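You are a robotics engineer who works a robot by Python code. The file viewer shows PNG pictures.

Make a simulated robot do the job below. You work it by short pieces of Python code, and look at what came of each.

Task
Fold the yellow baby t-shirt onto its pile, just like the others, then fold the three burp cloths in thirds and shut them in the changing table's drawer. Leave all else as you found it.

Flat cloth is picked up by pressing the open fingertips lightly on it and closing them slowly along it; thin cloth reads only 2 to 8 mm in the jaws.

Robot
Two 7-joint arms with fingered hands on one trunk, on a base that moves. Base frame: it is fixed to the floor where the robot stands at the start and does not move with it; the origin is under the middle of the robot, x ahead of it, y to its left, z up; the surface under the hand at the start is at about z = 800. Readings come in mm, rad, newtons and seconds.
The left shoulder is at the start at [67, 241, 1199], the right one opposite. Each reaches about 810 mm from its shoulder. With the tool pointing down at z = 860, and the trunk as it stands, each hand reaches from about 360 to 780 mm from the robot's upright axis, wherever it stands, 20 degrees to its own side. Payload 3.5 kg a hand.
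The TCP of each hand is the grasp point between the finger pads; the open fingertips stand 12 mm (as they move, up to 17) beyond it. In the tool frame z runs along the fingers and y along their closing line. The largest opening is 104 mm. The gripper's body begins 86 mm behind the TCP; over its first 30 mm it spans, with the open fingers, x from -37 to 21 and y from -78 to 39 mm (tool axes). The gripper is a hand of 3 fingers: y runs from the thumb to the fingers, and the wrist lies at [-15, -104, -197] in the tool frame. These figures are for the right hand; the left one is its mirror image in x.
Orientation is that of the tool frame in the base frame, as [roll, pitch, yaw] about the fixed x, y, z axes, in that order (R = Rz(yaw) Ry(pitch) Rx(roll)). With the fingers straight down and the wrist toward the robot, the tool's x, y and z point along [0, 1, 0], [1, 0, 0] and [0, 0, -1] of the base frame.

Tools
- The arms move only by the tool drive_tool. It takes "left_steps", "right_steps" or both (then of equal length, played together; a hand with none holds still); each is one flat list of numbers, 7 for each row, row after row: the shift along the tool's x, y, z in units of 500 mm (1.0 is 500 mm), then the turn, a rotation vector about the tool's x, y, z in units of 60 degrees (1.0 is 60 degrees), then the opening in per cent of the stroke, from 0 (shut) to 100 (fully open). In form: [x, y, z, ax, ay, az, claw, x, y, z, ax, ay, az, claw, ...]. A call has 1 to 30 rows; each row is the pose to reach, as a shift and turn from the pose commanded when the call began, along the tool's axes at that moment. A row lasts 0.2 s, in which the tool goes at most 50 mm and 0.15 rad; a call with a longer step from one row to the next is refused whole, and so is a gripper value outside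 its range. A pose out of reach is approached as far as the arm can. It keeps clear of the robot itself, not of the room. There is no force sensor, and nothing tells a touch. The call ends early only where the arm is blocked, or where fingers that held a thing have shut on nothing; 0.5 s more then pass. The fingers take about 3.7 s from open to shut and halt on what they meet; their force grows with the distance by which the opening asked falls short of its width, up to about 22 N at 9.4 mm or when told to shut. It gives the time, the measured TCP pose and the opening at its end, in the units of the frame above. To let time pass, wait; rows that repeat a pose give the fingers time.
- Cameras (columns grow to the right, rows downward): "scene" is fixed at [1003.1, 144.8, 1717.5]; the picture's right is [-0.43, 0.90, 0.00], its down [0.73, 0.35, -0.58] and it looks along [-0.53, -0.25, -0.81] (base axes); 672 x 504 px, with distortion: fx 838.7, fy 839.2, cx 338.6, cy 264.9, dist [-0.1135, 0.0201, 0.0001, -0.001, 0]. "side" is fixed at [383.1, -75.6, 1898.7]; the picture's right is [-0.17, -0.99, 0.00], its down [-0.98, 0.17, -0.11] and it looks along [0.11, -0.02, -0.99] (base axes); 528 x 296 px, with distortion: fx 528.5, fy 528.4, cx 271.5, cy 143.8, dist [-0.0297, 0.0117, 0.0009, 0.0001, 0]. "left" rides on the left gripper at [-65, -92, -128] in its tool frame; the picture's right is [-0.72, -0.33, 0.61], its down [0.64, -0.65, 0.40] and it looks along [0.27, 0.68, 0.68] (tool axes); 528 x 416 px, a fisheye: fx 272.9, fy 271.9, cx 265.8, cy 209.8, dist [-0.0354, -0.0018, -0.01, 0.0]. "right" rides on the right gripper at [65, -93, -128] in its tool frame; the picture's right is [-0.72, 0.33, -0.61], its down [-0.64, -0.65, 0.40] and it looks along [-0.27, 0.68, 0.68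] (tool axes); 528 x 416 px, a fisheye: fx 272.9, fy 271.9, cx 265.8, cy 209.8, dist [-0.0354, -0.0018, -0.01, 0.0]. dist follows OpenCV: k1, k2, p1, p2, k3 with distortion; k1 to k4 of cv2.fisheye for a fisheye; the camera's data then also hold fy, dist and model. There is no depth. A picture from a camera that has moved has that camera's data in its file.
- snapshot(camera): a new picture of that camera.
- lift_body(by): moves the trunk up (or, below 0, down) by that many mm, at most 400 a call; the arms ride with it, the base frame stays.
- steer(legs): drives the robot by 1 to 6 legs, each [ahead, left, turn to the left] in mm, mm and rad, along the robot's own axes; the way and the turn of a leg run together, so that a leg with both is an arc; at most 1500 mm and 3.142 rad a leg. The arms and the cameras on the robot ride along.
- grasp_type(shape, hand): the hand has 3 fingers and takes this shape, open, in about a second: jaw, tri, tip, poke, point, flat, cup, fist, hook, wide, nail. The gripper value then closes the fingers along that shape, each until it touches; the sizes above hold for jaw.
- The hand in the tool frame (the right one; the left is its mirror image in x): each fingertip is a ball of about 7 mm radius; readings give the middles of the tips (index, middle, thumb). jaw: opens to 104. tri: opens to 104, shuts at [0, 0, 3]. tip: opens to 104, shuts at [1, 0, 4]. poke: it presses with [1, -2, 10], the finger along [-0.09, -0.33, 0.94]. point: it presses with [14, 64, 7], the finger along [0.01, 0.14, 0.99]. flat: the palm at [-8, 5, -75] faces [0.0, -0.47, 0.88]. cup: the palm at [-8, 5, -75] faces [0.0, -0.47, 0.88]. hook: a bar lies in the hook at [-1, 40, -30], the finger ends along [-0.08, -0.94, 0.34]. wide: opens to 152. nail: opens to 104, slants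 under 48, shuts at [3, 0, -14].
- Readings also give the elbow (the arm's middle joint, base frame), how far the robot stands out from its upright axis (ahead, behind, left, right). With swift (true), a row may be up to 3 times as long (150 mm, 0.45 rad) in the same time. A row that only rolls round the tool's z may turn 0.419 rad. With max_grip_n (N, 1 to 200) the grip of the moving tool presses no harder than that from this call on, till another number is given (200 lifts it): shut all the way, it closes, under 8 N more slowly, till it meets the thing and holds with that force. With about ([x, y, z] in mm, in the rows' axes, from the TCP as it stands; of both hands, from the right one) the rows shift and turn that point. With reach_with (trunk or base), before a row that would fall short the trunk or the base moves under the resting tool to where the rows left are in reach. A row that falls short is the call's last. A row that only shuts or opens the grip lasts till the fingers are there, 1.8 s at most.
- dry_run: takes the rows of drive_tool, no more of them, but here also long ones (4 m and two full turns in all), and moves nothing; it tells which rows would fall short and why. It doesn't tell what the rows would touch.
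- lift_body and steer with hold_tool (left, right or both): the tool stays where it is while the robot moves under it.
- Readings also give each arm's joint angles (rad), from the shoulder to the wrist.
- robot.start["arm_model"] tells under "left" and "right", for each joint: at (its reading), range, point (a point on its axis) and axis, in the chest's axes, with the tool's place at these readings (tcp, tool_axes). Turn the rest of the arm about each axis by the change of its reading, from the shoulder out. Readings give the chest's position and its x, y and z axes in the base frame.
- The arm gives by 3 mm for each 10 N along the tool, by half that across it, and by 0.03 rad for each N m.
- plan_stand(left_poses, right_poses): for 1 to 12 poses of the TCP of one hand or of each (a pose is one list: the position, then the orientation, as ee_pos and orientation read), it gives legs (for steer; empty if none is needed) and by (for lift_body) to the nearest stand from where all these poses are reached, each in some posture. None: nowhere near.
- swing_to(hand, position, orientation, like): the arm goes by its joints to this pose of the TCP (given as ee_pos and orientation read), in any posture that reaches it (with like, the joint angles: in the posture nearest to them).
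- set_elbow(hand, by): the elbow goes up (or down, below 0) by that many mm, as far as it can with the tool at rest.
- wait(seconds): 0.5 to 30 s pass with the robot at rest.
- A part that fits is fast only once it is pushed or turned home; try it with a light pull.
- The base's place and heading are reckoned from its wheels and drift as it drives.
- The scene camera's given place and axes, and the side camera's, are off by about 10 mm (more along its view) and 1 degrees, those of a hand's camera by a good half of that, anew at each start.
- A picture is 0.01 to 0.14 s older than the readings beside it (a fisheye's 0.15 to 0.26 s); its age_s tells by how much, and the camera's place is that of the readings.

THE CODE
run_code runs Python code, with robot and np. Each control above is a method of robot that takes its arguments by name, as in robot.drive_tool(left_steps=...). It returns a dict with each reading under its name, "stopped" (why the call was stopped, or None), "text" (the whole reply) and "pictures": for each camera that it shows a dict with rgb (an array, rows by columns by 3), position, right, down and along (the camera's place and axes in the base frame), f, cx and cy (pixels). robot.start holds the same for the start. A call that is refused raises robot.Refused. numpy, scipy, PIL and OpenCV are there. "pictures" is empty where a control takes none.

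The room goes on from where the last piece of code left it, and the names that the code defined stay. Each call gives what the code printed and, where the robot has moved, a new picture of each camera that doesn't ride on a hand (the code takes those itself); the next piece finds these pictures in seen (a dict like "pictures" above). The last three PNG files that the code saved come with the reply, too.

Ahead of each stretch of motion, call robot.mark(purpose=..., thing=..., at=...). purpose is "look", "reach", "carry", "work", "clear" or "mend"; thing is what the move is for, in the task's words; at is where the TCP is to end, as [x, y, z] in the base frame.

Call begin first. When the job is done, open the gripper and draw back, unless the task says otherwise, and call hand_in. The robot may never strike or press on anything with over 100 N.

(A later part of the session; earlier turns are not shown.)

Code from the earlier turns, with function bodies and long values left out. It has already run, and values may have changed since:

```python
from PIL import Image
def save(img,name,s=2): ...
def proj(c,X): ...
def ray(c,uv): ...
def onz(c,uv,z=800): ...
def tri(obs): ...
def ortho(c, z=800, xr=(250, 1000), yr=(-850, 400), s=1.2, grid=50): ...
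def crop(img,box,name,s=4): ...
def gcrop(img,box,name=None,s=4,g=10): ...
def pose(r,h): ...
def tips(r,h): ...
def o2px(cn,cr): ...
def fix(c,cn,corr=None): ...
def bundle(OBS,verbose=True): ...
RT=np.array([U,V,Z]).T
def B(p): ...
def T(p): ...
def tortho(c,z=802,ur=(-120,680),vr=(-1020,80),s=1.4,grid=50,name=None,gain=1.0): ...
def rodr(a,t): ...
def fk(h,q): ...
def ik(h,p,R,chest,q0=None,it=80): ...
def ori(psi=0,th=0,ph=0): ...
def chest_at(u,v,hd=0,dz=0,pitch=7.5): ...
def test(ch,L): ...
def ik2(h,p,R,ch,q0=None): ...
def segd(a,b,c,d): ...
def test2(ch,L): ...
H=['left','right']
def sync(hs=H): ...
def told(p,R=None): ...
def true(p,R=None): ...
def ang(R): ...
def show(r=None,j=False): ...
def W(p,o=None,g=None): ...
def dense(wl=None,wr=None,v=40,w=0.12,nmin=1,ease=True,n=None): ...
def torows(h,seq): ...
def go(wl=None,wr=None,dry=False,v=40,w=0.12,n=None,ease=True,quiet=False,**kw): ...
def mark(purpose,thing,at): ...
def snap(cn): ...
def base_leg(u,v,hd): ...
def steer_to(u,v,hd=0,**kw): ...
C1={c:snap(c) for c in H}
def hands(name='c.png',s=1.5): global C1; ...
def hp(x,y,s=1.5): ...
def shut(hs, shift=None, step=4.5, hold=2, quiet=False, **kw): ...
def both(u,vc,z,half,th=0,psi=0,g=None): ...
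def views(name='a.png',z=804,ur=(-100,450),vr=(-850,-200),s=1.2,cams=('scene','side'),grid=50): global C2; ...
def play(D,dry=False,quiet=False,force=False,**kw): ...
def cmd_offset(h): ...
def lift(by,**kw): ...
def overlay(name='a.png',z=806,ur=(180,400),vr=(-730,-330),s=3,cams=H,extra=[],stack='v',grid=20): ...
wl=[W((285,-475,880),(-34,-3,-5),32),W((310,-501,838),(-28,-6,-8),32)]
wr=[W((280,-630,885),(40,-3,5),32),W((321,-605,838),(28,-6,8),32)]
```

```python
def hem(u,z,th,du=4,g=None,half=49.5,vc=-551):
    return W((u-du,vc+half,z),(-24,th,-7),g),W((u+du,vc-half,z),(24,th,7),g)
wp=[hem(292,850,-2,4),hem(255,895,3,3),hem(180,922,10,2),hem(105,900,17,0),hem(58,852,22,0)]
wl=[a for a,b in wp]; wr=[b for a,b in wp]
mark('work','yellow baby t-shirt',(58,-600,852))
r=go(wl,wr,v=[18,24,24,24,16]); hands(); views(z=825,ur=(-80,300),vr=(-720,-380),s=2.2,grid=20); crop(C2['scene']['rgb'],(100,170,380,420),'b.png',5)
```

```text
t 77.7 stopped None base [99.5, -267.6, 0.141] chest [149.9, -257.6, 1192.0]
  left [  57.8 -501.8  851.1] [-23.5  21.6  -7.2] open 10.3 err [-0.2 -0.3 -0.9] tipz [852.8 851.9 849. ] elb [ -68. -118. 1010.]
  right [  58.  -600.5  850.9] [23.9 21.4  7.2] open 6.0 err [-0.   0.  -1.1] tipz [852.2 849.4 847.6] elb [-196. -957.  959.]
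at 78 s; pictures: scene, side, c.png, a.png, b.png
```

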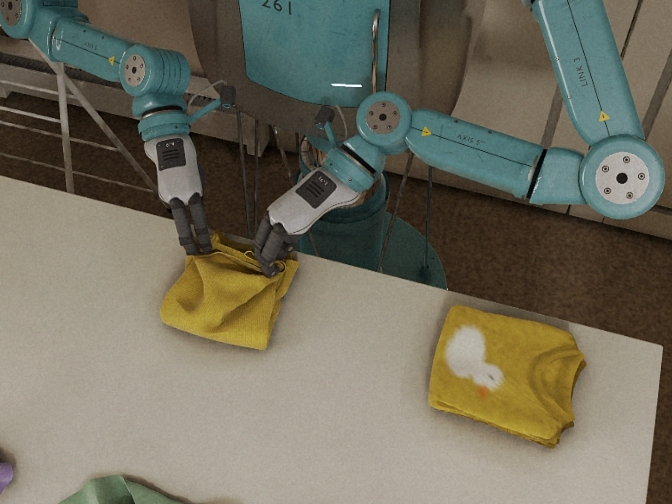

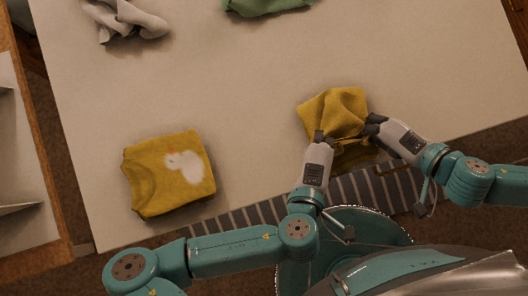

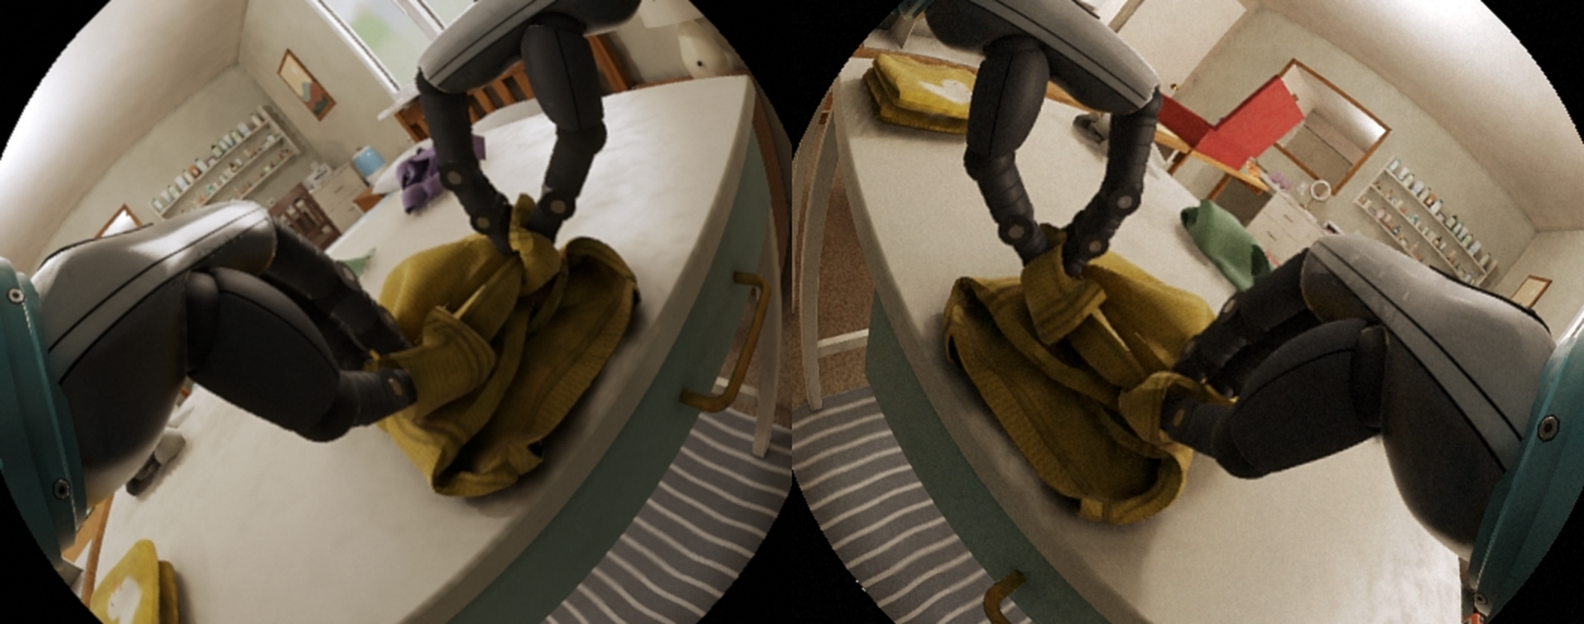

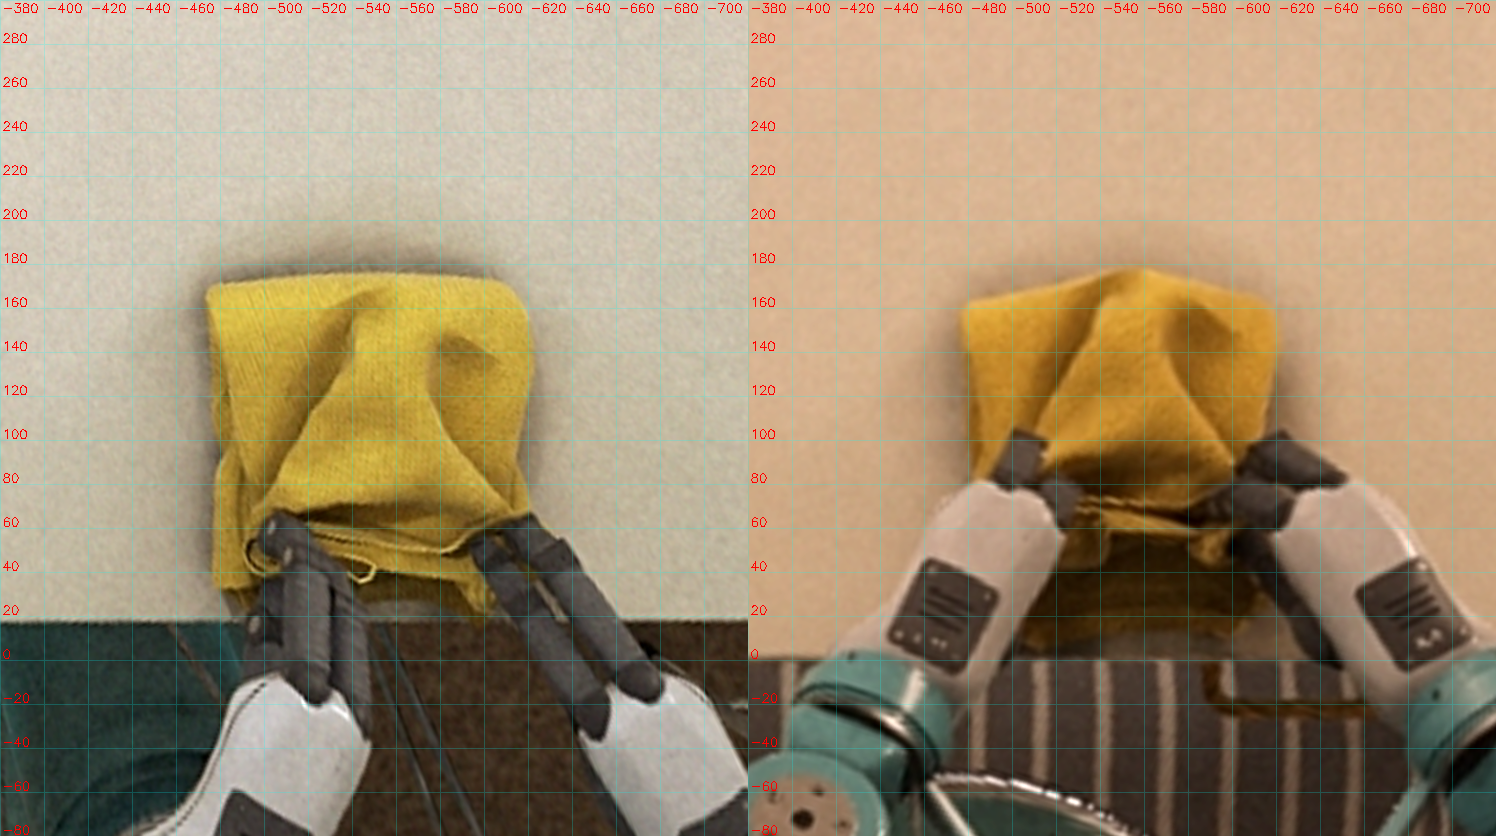

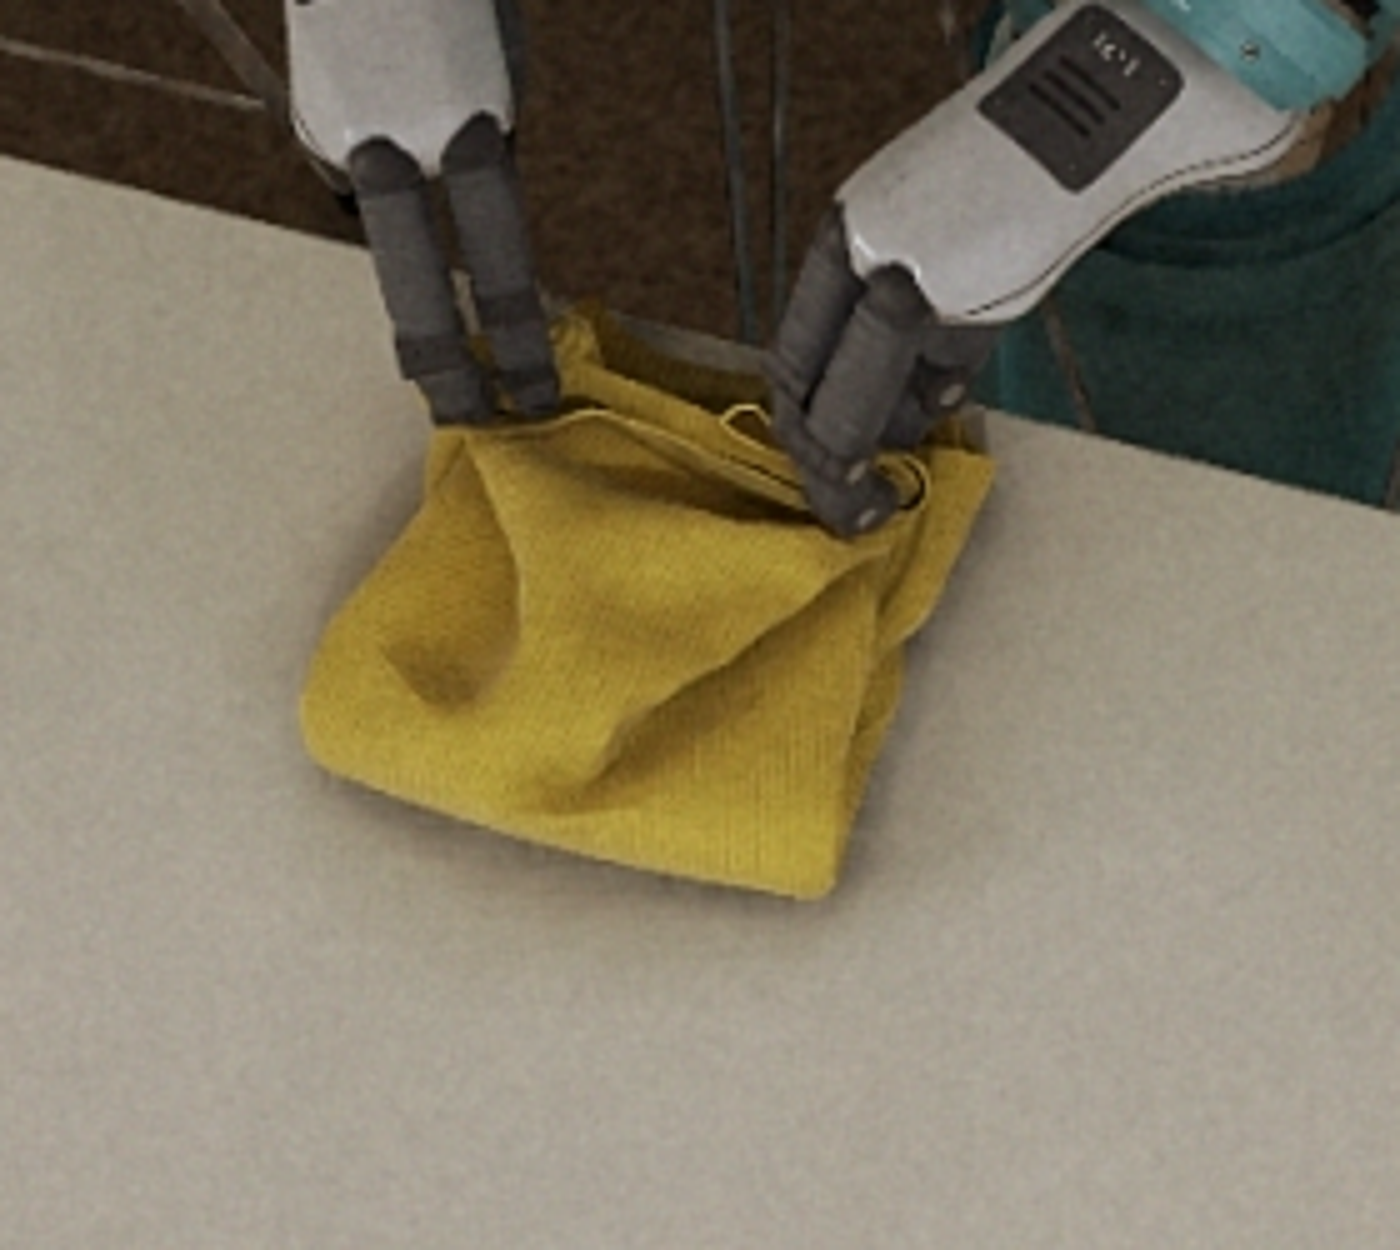

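```python
wp=[hem(54,842,20,0,0,51),hem(47,840,12,0,24,53),hem(25,839,5,0,30,56),hem(12,841,2,0,32,58)]
wl=[a for a,b in wp]+[W((25,-470,885),(-24,2,-4),36)]; wr=[b for a,b in wp]+[W((25,-630,885),(20,2,4),40)]
go(wl,wr,dry=True,v=[10,8,12,12,25])
mark('clear','yellow baby t-shirt',(25,-630,885))
r=go(wl,wr,v=[10,8,12,12,25]); hands(); views(z=825,ur=(-80,300),vr=(-720,-380),s=2.2,grid=20); crop(C2['scene']['rgb'],(100,170,380,420),'b.png',5)
```

```text
12 rows: right hand would fall short: row 11, 12 (row 11: joint 4 at its end (1 is at the shoulder); short by 16.0 mm and 0.017 rad; the last pose is in reach with the trunk moved by 50.0 mm; with reach_with the robot looks for a place from which the rows are in reach)
Traceback (most recent call last):
  File "code41", line 6, in <module>
    r=go(wl,wr,v=[10,8,12,12,25]); hands(); views(z=825,ur=(-80,300),vr=(-720,-380),s=2.2,grid=20); crop(C2['scene']['rgb'],(100,170,380,420),'b.png',5)
  File "code10", line 75, in go
    return play(dense(wl,wr,v=v,w=w,n=n,ease=ease),dry=dry,quiet=quiet,**kw)
  File "code20", line 12, in play
    if not ok: raise RuntimeError('not in reach: '+txt)
               ^^^^^^^^^^^^^^^^^^^^^^^^^^^^^^^^^^^^^^^^
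RuntimeError: not in reach: right hand would fall short: row 11, 12 (row 11: joint 4 at its end (1 is at the shoulder); short by 16.0 mm and 0.017 rad; the last pose is in reach with the trunk moved by 50.0 mm; with reach_with the robot looks for a place from which the rows are in reach)
at 78 s; pictures: scene, side
```

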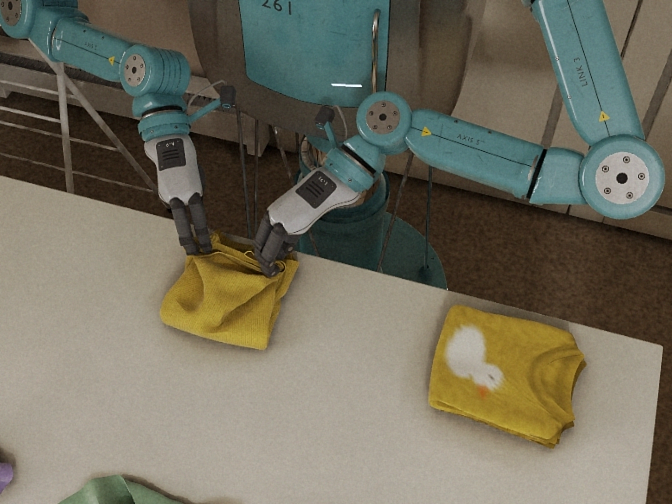

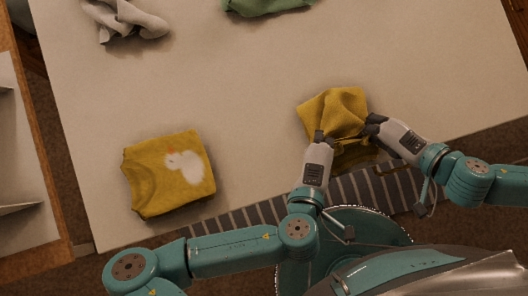

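```python
wl=[a for a,b in wp]+[W((25,-465,862),(-24,0,-4),34),W((60,-380,890),(-15,0,0),40)]; wr=[b for a,b in wp]+[W((25,-632,860),(22,0,4),36),W((70,-625,895),(12,5,0),48)]
mark('clear','yellow baby t-shirt',(70,-625,895))
r=go(wl,wr,v=[10,8,12,12,25,35]); hands(); views(z=825,ur=(-80,300),vr=(-720,-380),s=2.2,grid=20); crop(C2['scene']['rgb'],(100,170,380,420),'b.png',5)
L=[('pre',None,None,(10,-551,850),(0,25)),('press',None,None,(10,-551,799),(0,25)),('drag',None,None,(-42,-551,799),(0,25)),('pitch',None,None,(-15,-551,790),(0,55)),
('up',None,None,(60,-520,980),(20,10)),('over',None,None,(113,-290,990),(85,0)),('lay',None,None,(113,-150,865),(90,-35)),('off',None,None,(113,-70,900),(90,-35))]
for st in [(-400,-330,20,0),(-380,-310,15,0),(-420,-330,30,0)]:
    print(st); test2(chest_at(*st),L)
```

```text
t 81.1 stopped None base [99.5, -267.6, 0.141] chest [149.7, -257.5, 1191.7]
  left [  59.5 -379.4  889.3] [-15.   -0.   -0.1] open 39.1 err [-0.5  0.6 -0.7] tipz [885.7 884.9 886.2] elb [ -70.  -59. 1091.]
  right [  70.7 -625.1  894.1] [11.9  4.7  0.1] open 47.1 err [ 0.7 -0.1 -0.9] tipz [893.5 892.9 888. ] elb [-112. -905.  954.]
(-400, -330, 20, 0)
pre | r e5 [-0.4, 1.3, -0.6, 2.5, -0.7, -1.4, 1.9] el[-184, -814, 1110]
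press | r e0 [-0.7, 0.4, 0.0, 2.3, -0.6, -0.7, 1.1] el[-398, -712, 999]
drag | r e0 [-0.8, 1.0, -0.4, 2.4, -1.0, -1.2, 1.8] el[-292, -803, 1064]
pitch | r e0 [-0.7, 0.4, -0.2, 1.9, -2.1, -0.9, 2.4] el[-401, -706, 996]
up | r e27 [0.1, 0.5, 0.5, 2.5, 0.8, -1.8, 0.1] el[-183, -668, 938]
over | r e0 [0.9, 0.4, -0.4, 1.8, 1.1, -1.7, -0.4] el[-20, -563, 1012]
lay | r e0 [1.5, -0.2, -1.5, 0.5, 1.3, -1.4, -0.5] el[-22, -354, 1131]
off | r e32 [1.6, -0.4, -1.6, 0.3, 1.5, -1.3, -0.5] el[-54, -312, 1160]
(-380, -310, 15, 0)
pre | r e4 [-0.0, 1.4, -1.1, 2.5, -0.8, -1.4, 2.0] el[-178, -808, 1122]
press | r e0 [-0.7, 0.5, 0.0, 2.3, -0.6, -0.6, 1.1] el[-398, -709, 1005]
drag | r e0 [-0.8, 1.0, -0.4, 2.4, -1.0, -1.1, 1.8] el[-301, -796, 1071]
pitch | r e0 [-0.8, 0.3, -0.1, 1.9, -2.3, -0.8, 2.5] el[-428, -666, 995]
up | r e27 [0.0, 0.7, 0.4, 2.5, 0.9, -1.6, 0.3] el[-199, -715, 970]
over | r e0 [0.9, 0.4, -0.5, 1.8, 1.1, -1.7, -0.4] el[-17, -571, 1017]
lay | r e0 [1.4, -0.2, -1.3, 0.7, 1.1, -1.5, -0.4] el[-15, -361, 1114]
off | r e30 [1.5, -0.4, -1.6, 0.5, 1.5, -1.3, -0.4] el[-34, -322, 1157]
(-420, -330, 30, 0)
pre | r e4 [0.2, 1.5, -1.5, 2.5, -0.8, -1.6, 2.3] el[-89, -764, 1164]
press | r e0 [-0.9, 0.4, 0.2, 2.3, -0.8, -0.7, 1.4] el[-377, -722, 1035]
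drag | r e0 [-1.1, 0.5, 0.0, 2.4, -1.1, -0.8, 1.7] el[-376, -749, 1077]
pitch | r e0 [-0.8, 0.5, -0.2, 1.9, -1.9, -1.1, 2.4] el[-349, -725, 1019]
up | r e29 [-0.0, 0.4, 0.9, 2.5, 0.9, -1.8, 0.0] el[-193, -648, 936]
over | r e0 [0.7, 0.6, -0.1, 1.9, 1.1, -1.8, -0.4] el[-18, -555, 1003]
lay | r e0 [1.2, 0.1, -1.0, 0.9, 0.9, -1.6, -0.4] el[-1, -371, 1078]
off | r e11 [1.5, -0.3, -1.3, 0.2, 1.3, -1.4, -0.6] el[-55, -271, 1160]
at 81 s; pictures: scene, side, c.png, a.png, b.png
```

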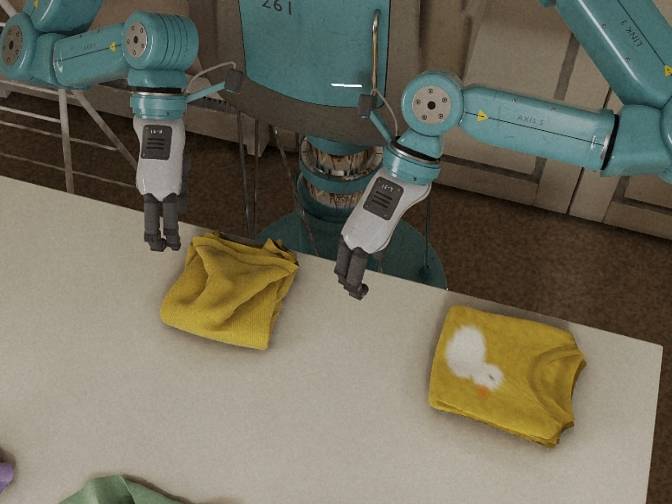

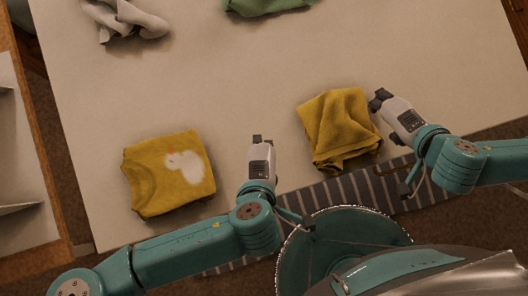

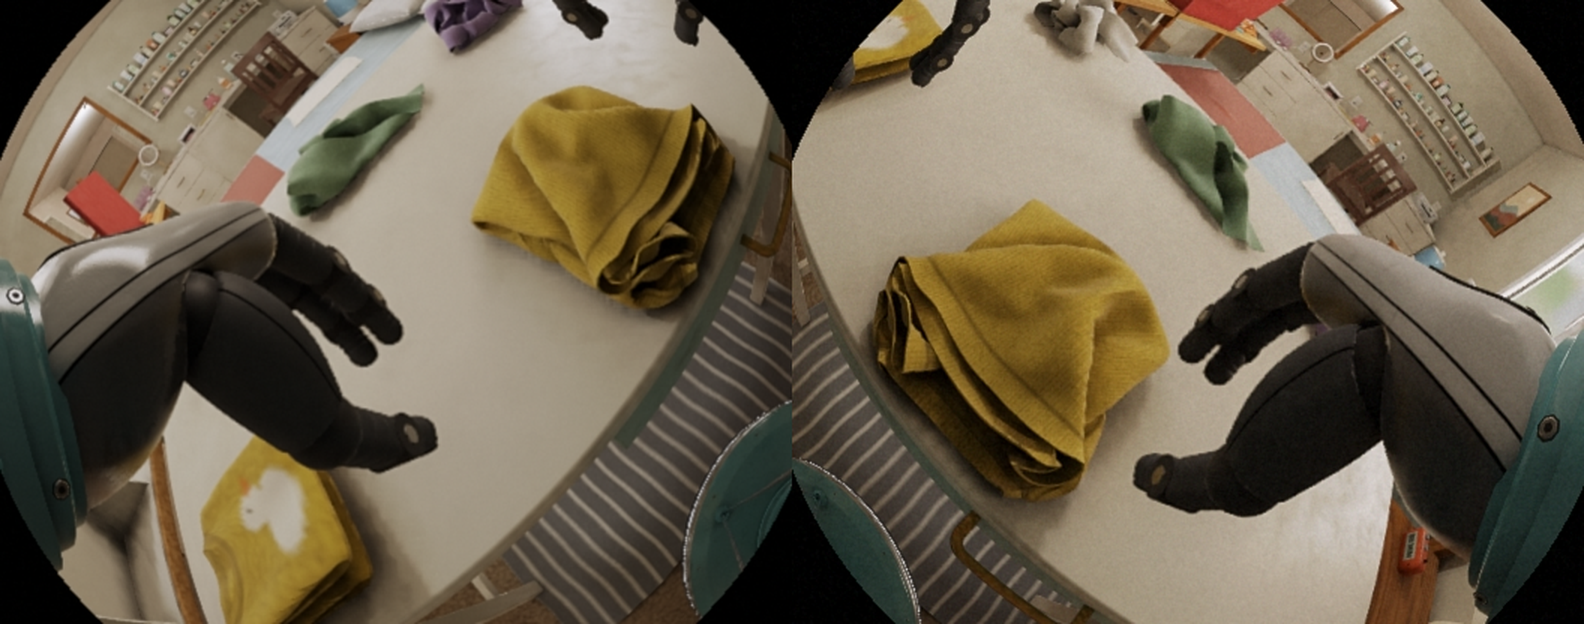

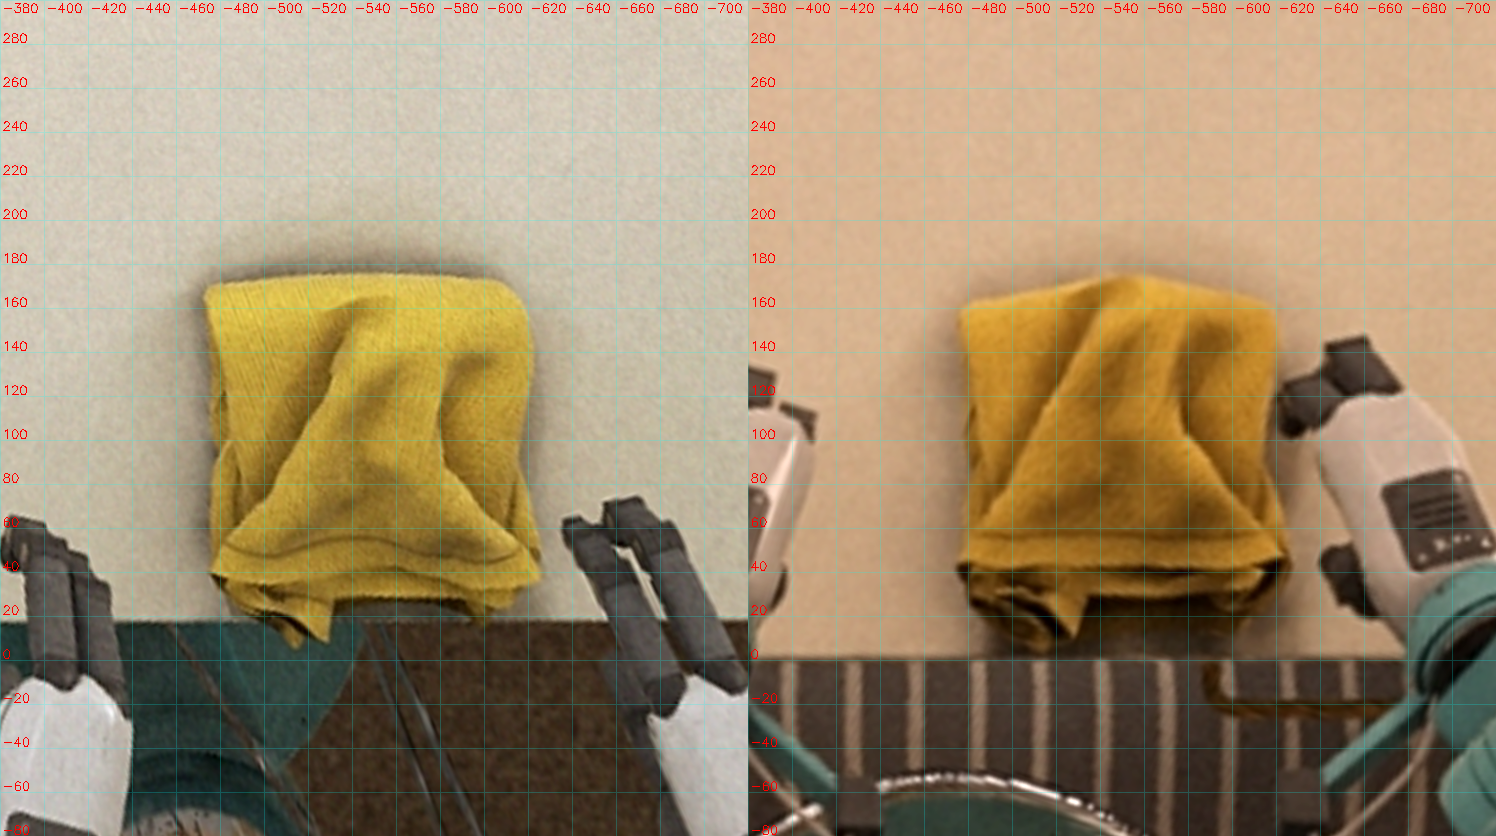

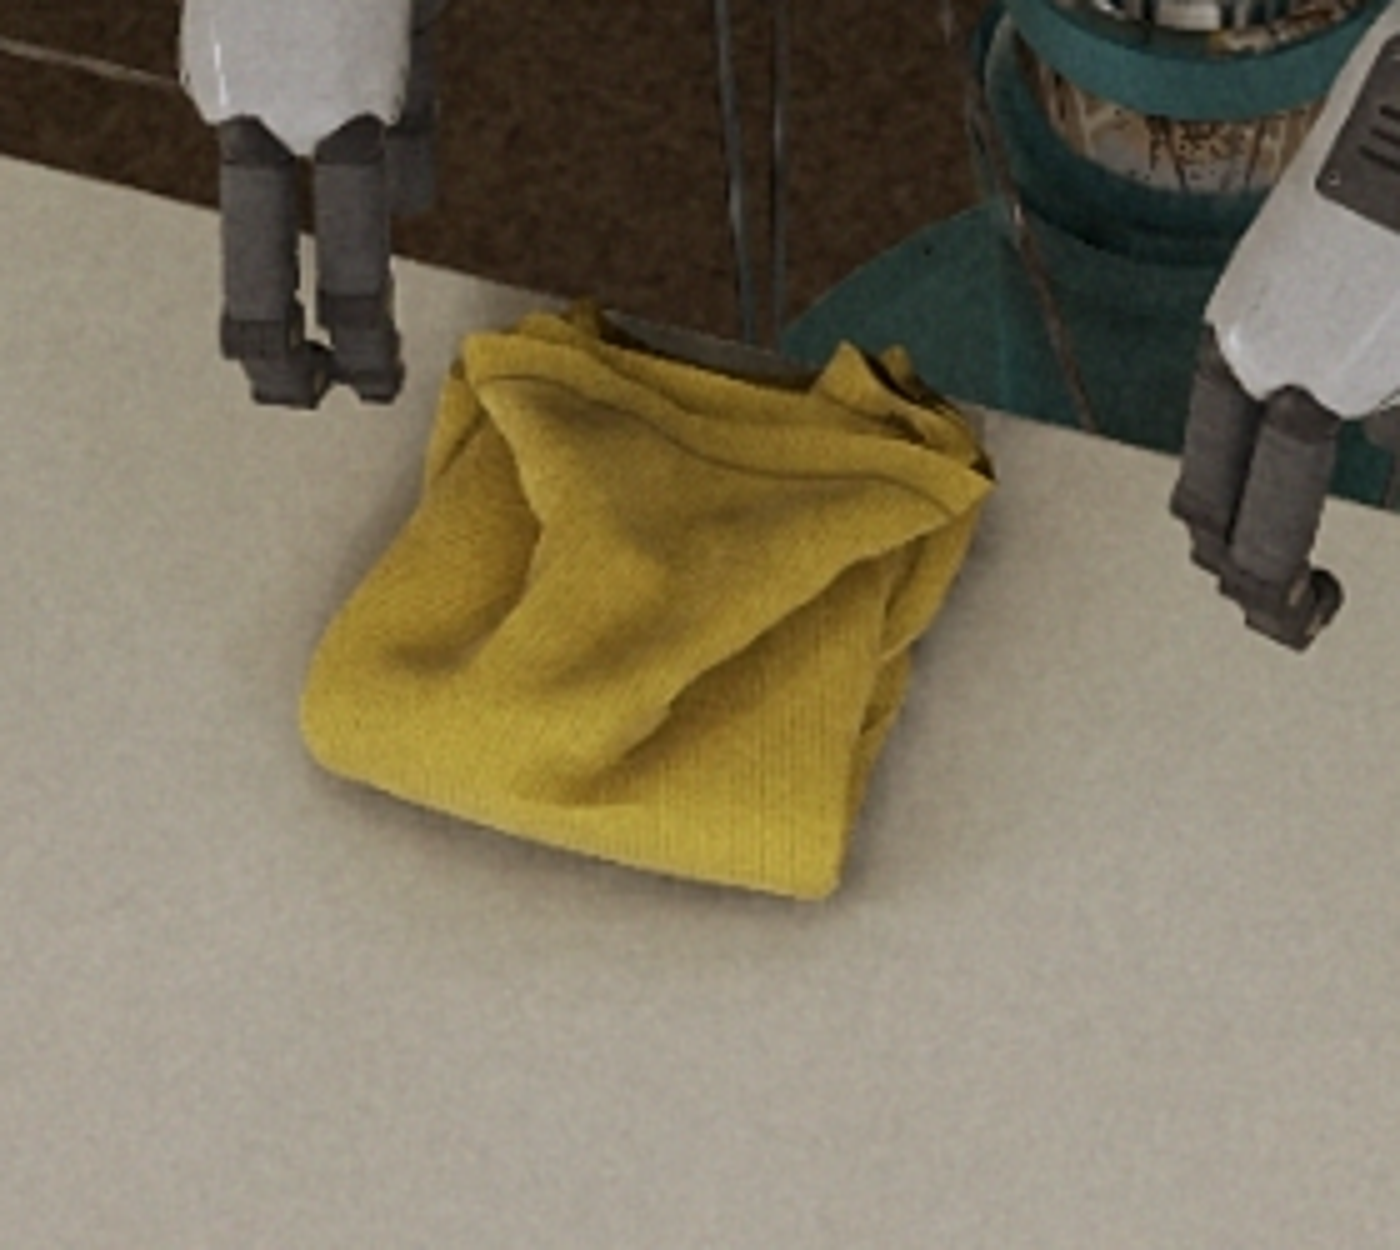

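```python
Cs=snap('side')
for a,b in [((740,243),(975,517))]:
    Xp,e=tri([hp(*a),hp(*b)]); print('handle post',np.round(T(Xp),1),e)
Xp,e=tri([hp(768,253),hp(953,537),(Cs,proj(Cs,B([-22,-596,825])))]); print('handle bend',np.round(T(Xp),1),e)
L=[('pre',None,None,(25,-551,870),(0,22)),('press',None,None,(25,-551,801),(0,22)),('drag',None,None,(-42,-551,801),(0,22)),('pitch',None,None,(-15,-551,790),(0,52)),
('up',None,None,(60,-540,970),(15,15))]
for st in [(-470,-400,0,0),(-480,-340,0,0),(-450,-440,0,40),(-500,-420,0,0)]:
    print(st); test2(chest_at(*st),L)
L=[('over',None,None,(113,-290,990),(85,0)),('lay',None,None,(113,-165,870),(90,-35)),('off',None,None,(113,-70,910),(90,-35))]
for st in [(-340,-220,0,0),(-330,-180,0,0),(-350,-240,15,0)]:
    print(st); test2(chest_at(*st),L)
```

```text
handle post [   7.1 -613.4  711.6] [[0.4, 0.3], [0.4, -0.5]]
handle bend [ -21.4 -613.2  722.4] [[0.0, -0.9], [0.6, 3.2], [-1.8, -0.3]]
(-470, -400, 0, 0)
pre | r e0 [0.2, 0.3, -0.5, 2.1, -0.3, -1.2, 0.7] el[-351, -729, 914]
press | r e0 [0.1, 0.3, -0.5, 2.0, -0.4, -1.0, 0.8] el[-376, -721, 909]
drag | r e0 [-0.1, 0.4, -0.6, 2.1, -0.5, -1.0, 0.8] el[-433, -736, 913]
pitch | r e0 [-0.2, 0.3, -0.5, 1.8, -1.8, -0.6, 1.9] el[-465, -703, 909]
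up | r e0 [0.6, 0.4, -0.4, 2.1, 0.3, -1.5, 0.4] el[-247, -740, 960]
(-480, -340, 0, 0)
pre | r e0 [0.2, 0.4, -0.3, 2.1, -0.1, -1.1, 0.5] el[-378, -689, 919]
press | r e0 [0.1, 0.4, -0.4, 2.0, -0.2, -0.9, 0.6] el[-396, -687, 916]
drag | r e0 [-0.1, 0.4, -0.3, 2.2, -0.3, -0.9, 0.6] el[-463, -690, 921]
pitch | r e0 [-0.3, -0.1, 0.1, 1.8, -0.7, 0.2, 0.5] el[-501, -539, 912]
up | r e0 [0.5, 0.3, -0.2, 2.1, 0.4, -1.5, 0.1] el[-275, -672, 946]
(-450, -440, 0, 40)
pre | r e0 [0.2, 0.3, -0.7, 2.1, -0.4, -1.1, 0.8] el[-348, -747, 946]
press | r e0 [0.1, 0.2, -0.6, 1.8, -0.6, -0.9, 0.9] el[-371, -732, 941]
drag | r e0 [-0.1, 0.3, -0.7, 2.0, -0.7, -0.9, 1.0] el[-422, -751, 947]
pitch | r e0 [-0.2, 0.1, -0.5, 1.6, -2.2, -0.6, 2.2] el[-457, -689, 945]
up | r e0 [0.6, 0.4, -0.6, 2.1, 0.2, -1.4, 0.5] el[-240, -776, 991]
(-500, -420, 0, 0)
pre | r e0 [0.4, 0.3, -0.6, 2.0, -0.2, -1.2, 0.8] el[-341, -745, 924]
press | r e0 [0.3, 0.3, -0.6, 1.8, -0.4, -1.0, 0.8] el[-375, -722, 909]
drag | r e0 [0.1, 0.3, -0.6, 2.0, -0.5, -1.0, 0.8] el[-429, -739, 907]
pitch | r e0 [-0.1, 0.1, -0.4, 1.7, -1.9, -0.4, 1.9] el[-481, -678, 900]
up | r e0 [0.7, 0.3, -0.5, 2.0, 0.3, -1.4, 0.4] el[-252, -749, 974]
(-340, -220, 0, 0)
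over | r e0 [1.0, 0.4, -0.6, 1.8, 1.3, -1.7, -0.5] el[-45, -555, 1026]
lay | r e0 [1.4, -0.1, -1.5, 1.1, 1.2, -1.5, -0.4] el[5, -388, 1109]
off | r e21 [1.5, -0.4, -1.6, 0.8, 1.4, -1.4, -0.4] el[-9, -322, 1155]
(-330, -180, 0, 0)
over | r e0 [0.9, 0.4, -0.5, 1.9, 1.3, -1.8, -0.5] el[-53, -529, 1012]
lay | r e0 [1.3, 0.0, -1.4, 1.3, 1.1, -1.6, -0.3] el[14, -393, 1083]
off | r e0 [1.5, -0.3, -1.6, 0.9, 1.4, -1.5, -0.4] el[6, -293, 1152]
(-350, -240, 15, 0)
over | r e0 [0.7, 0.5, -0.2, 2.1, 1.2, -1.8, -0.4] el[-21, -537, 991]
lay | r e0 [1.0, 0.0, -0.9, 1.4, 0.7, -1.9, -0.4] el[9, -380, 1021]
off | r e0 [1.4, -0.2, -1.2, 0.9, 1.0, -1.7, -0.3] el[20, -300, 1112]
at 81 s; pictures: none, as the robot has not moved
```

```python
mark('reach','yellow baby t-shirt',(25,-551,870))
r=steer_to(-470,-400,0)
hands(); 
def chk(z=800,ur=(-100,350),vr=(-750,50),s=1.9,name='a.png'):
    Image.fromarray(np.vstack([tortho(C1[h],z=z,ur=ur,vr=vr,s=s) for h in H])).save(name)
chk()
```

```text
[-153.017  129.542   -0.005]
t 83.0 stopped None base [-67.0, -156.7, 0.125] chest [-19.5, -152.1, 1191.8]
  left [ -91.5 -257.4  889.3] [-15.9   0.   -0.1] open 39.1 err [0. 0. 0.] tipz [885.7 884.9 886.2] elb [-215.   64. 1091.]
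  right [ -84.3 -502.7  894.6] [11.   4.8  0.1] open 47.1 err [0. 0. 0.] tipz [894.  893.5 888.5] elb [-270. -779.  954.]
stand [-466.6 -396.7    0. ] -0.6019872279203867
at 83 s; pictures: scene, side, c.png, a.png
```

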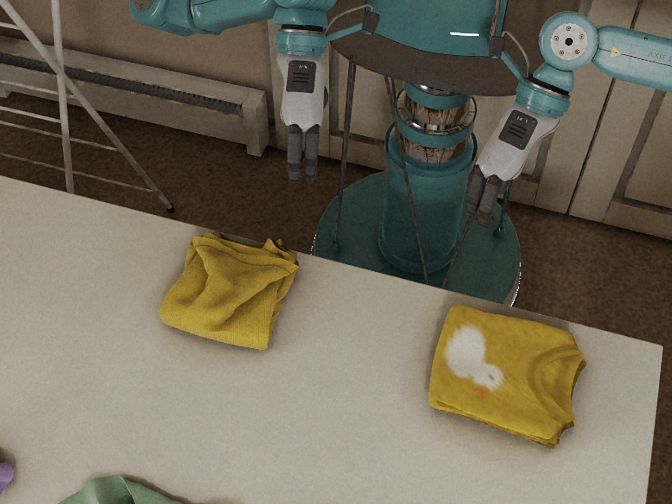

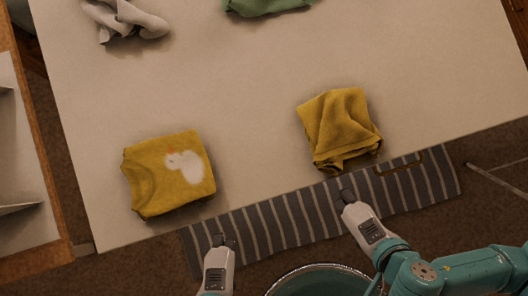

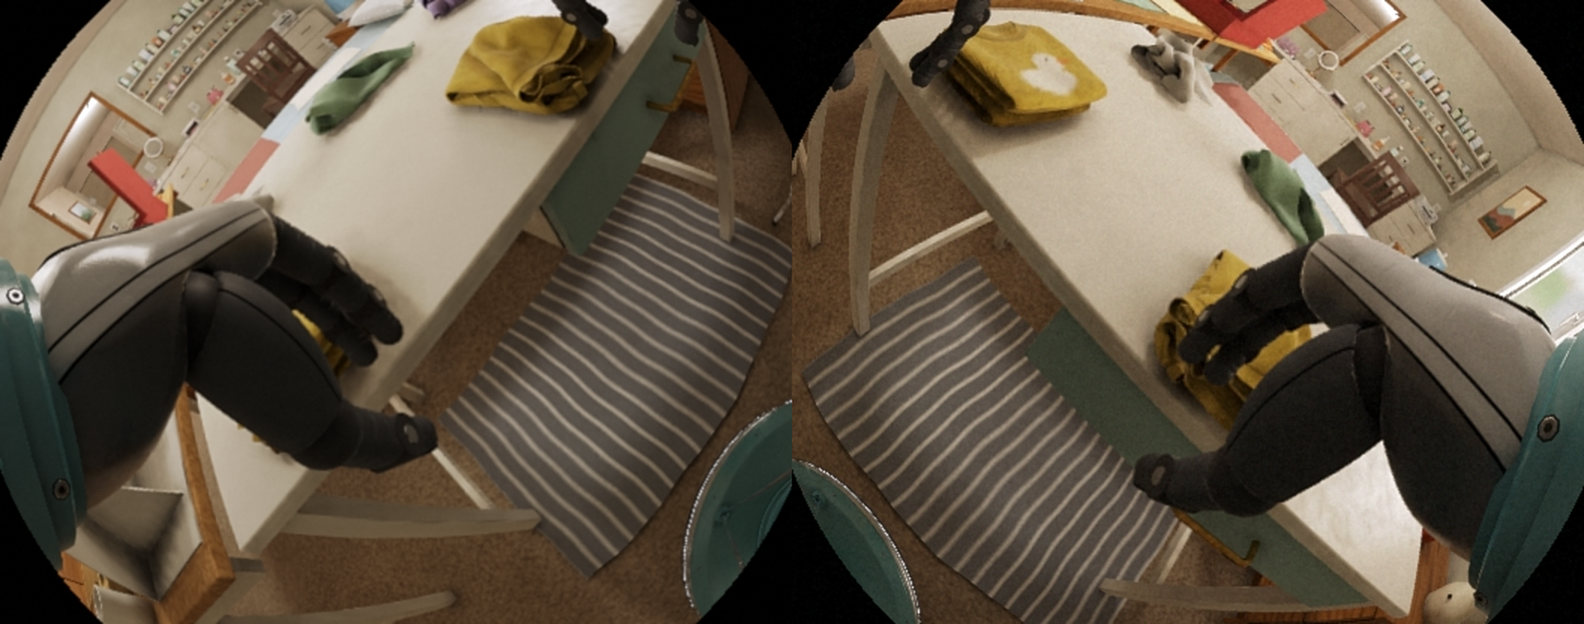

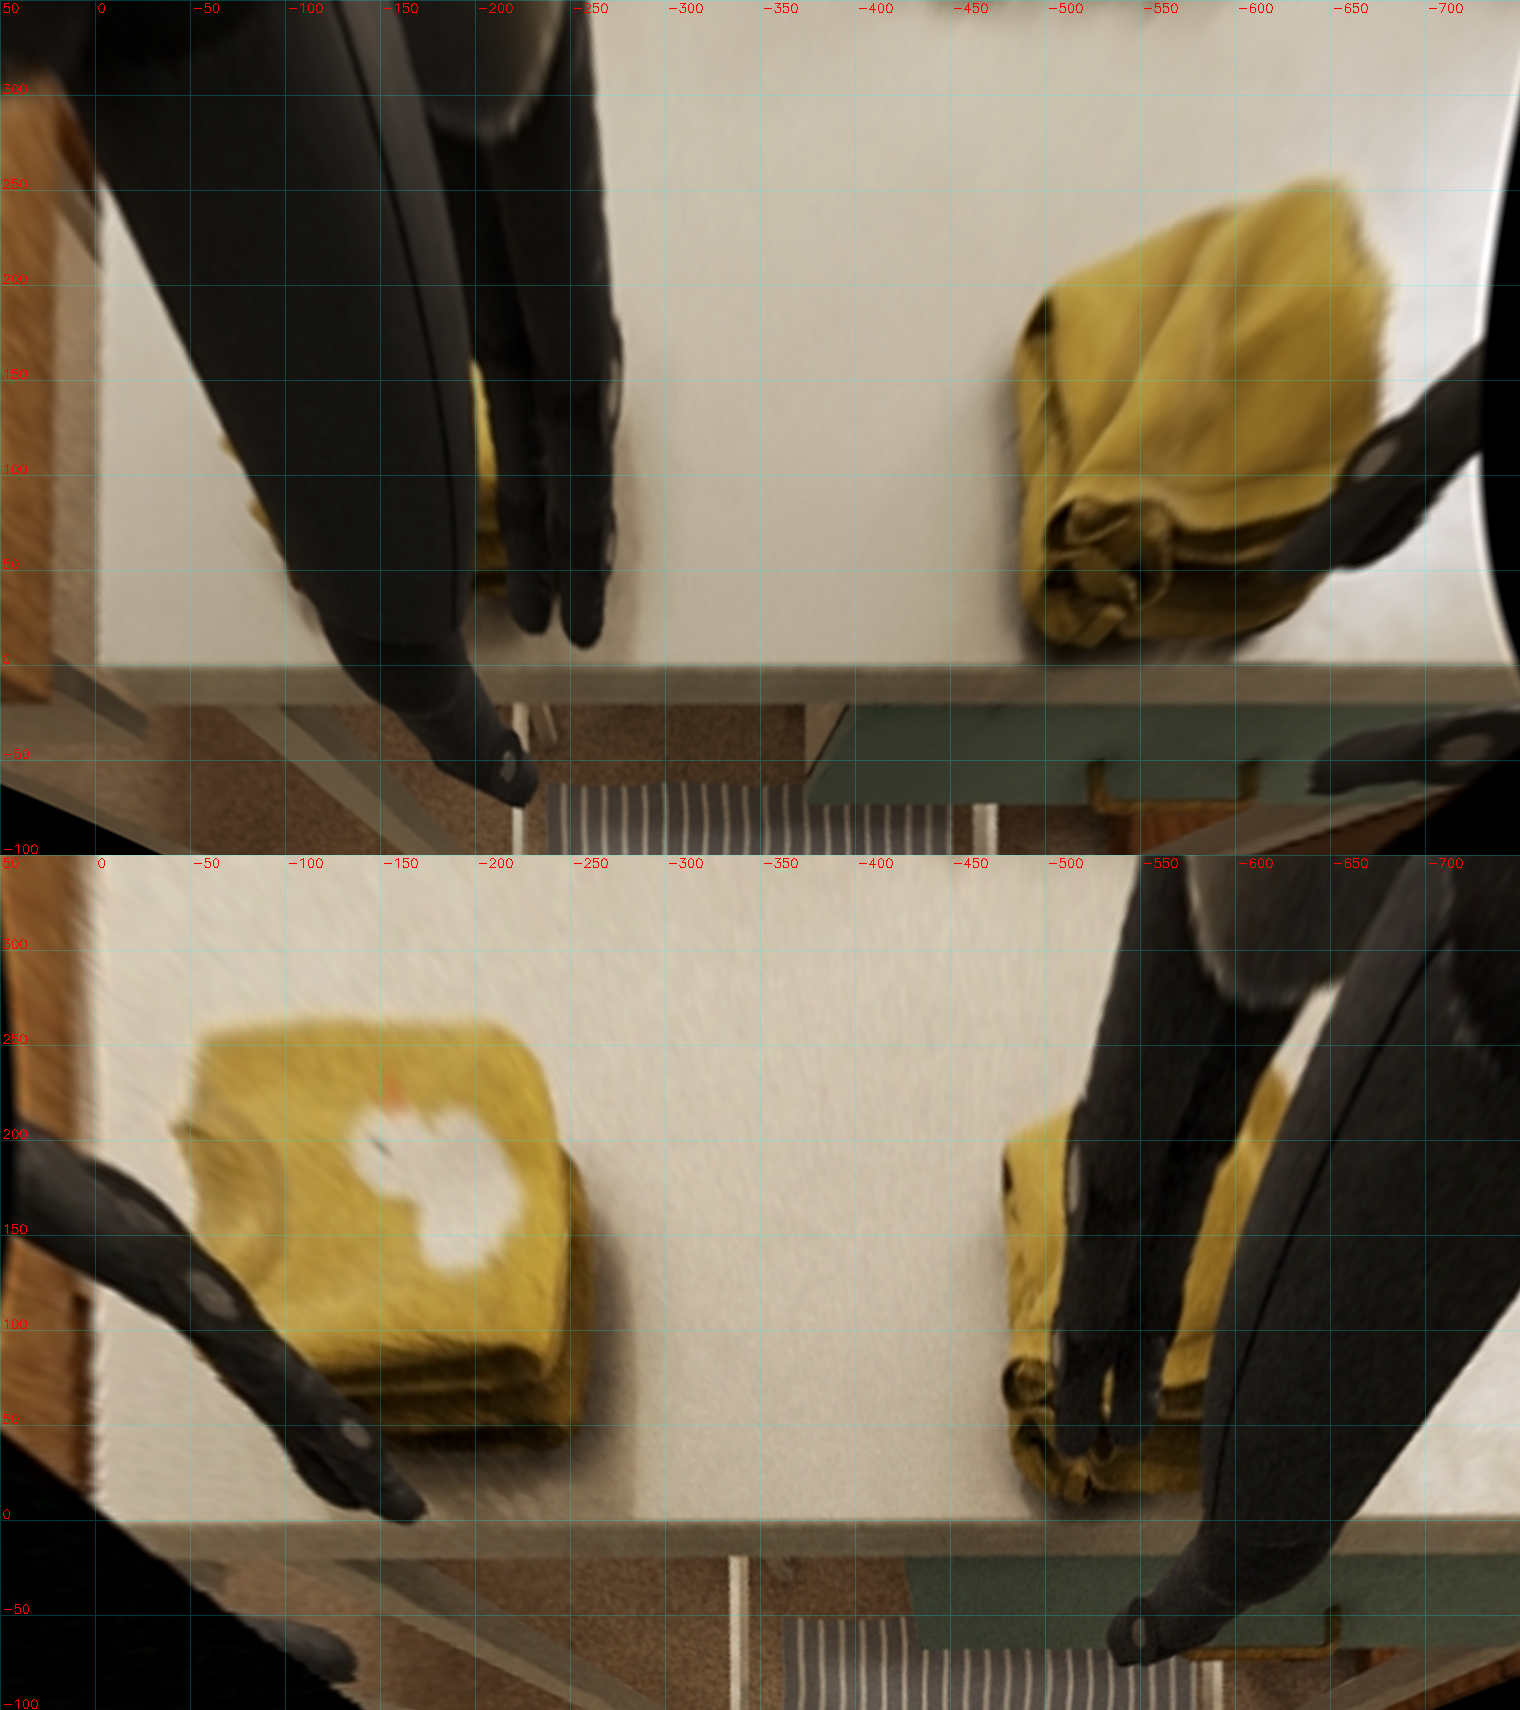

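```python
def atF(F,psi,th,g,ph=0):
    # TCP such that the middle of the two fingertips is at F (table frame)
    R=RT.T@ori(psi,th,ph); return W(np.array(F,float)-R@np.array([0,g/2+7,4.0]),(psi,th,ph),g)
wr=[atF((10,-535,900),4,14,72),atF((60,-549,880),0,21,92),atF((67,-549,850),0,22,96),atF((66,-549,823),0,22,96)]
wl=[W((-105,-180,905),(-8,5),50),W((-115,-100,920),(0,10),55),W((-118,-85,924),(0,12),55),W((-120,-75,926),(0,14),55)]
go(wl,wr,dry=True,v=[35,30,20,9])
mark('reach','yellow baby t-shirt',wr[-1][0])
r=go(wl,wr,v=[35,30,20,9]); hands()
```

```text
14 rows: left hand would fall short: row 2, 3, 4, 5, 6, 7, 8, 9, 10, 11, 12, 13, 14 (row 2: joint 4 at its end (1 is at the shoulder); short by 18.0 mm and 0.035 rad; the last pose is in reach with the trunk moved by 100.0 mm; with reach_with the robot looks for a place from which the rows are in reach)
Traceback (most recent call last):
  File "code45", line 9, in <module>
    r=go(wl,wr,v=[35,30,20,9]); hands()
  File "code10", line 75, in go
    return play(dense(wl,wr,v=v,w=w,n=n,ease=ease),dry=dry,quiet=quiet,**kw)
  File "code20", line 12, in play
    if not ok: raise RuntimeError('not in reach: '+txt)
               ^^^^^^^^^^^^^^^^^^^^^^^^^^^^^^^^^^^^^^^^
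RuntimeError: not in reach: left hand would fall short: row 2, 3, 4, 5, 6, 7, 8, 9, 10, 11, 12, 13, 14 (row 2: joint 4 at its end (1 is at the shoulder); short by 18.0 mm and 0.035 rad; the last pose is in reach with the trunk moved by 100.0 mm; with reach_with the robot looks for a place from which the rows are in reach)
at 83 s; pictures: scene, side
```

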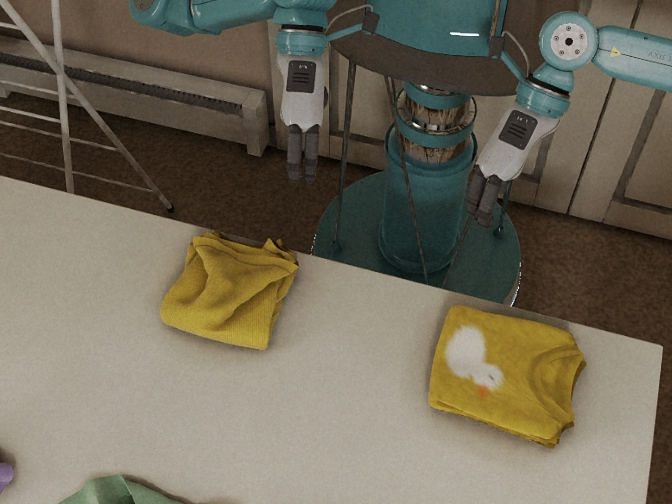

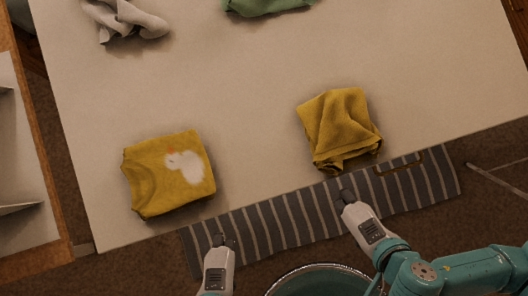

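```python
wl=[W((-60,-190,895),(-8,2),50),W((-42,-115,900),(4,5),55),W((-40,-100,902),(7,6),55),W((-40,-90,903),(9,7),55)]
mark('reach','yellow baby t-shirt',wr[-1][0])
r=go(wl,wr,v=[35,30,20,9]); hands()
```

```text
t 86.7 stopped None base [-67.5, -156.4, 0.125] chest [-19.5, -152.0, 1191.7]
  left [-40.  -90.9 902.9] [8.8 7.  0.2] open 54.1 err [ 0.  -0.9 -0.1] tipz [903.2 903.3 895.2] elb [-320.  132. 1145.]
  right [  13.6 -548.7  806.2] [ 0.2 22.  -0. ] open 96.4 err [0.  0.3 0.1] tipz [823.5 823.2 782.7] elb [-317. -794.  942.]
at 87 s; pictures: scene, side, c.png
```

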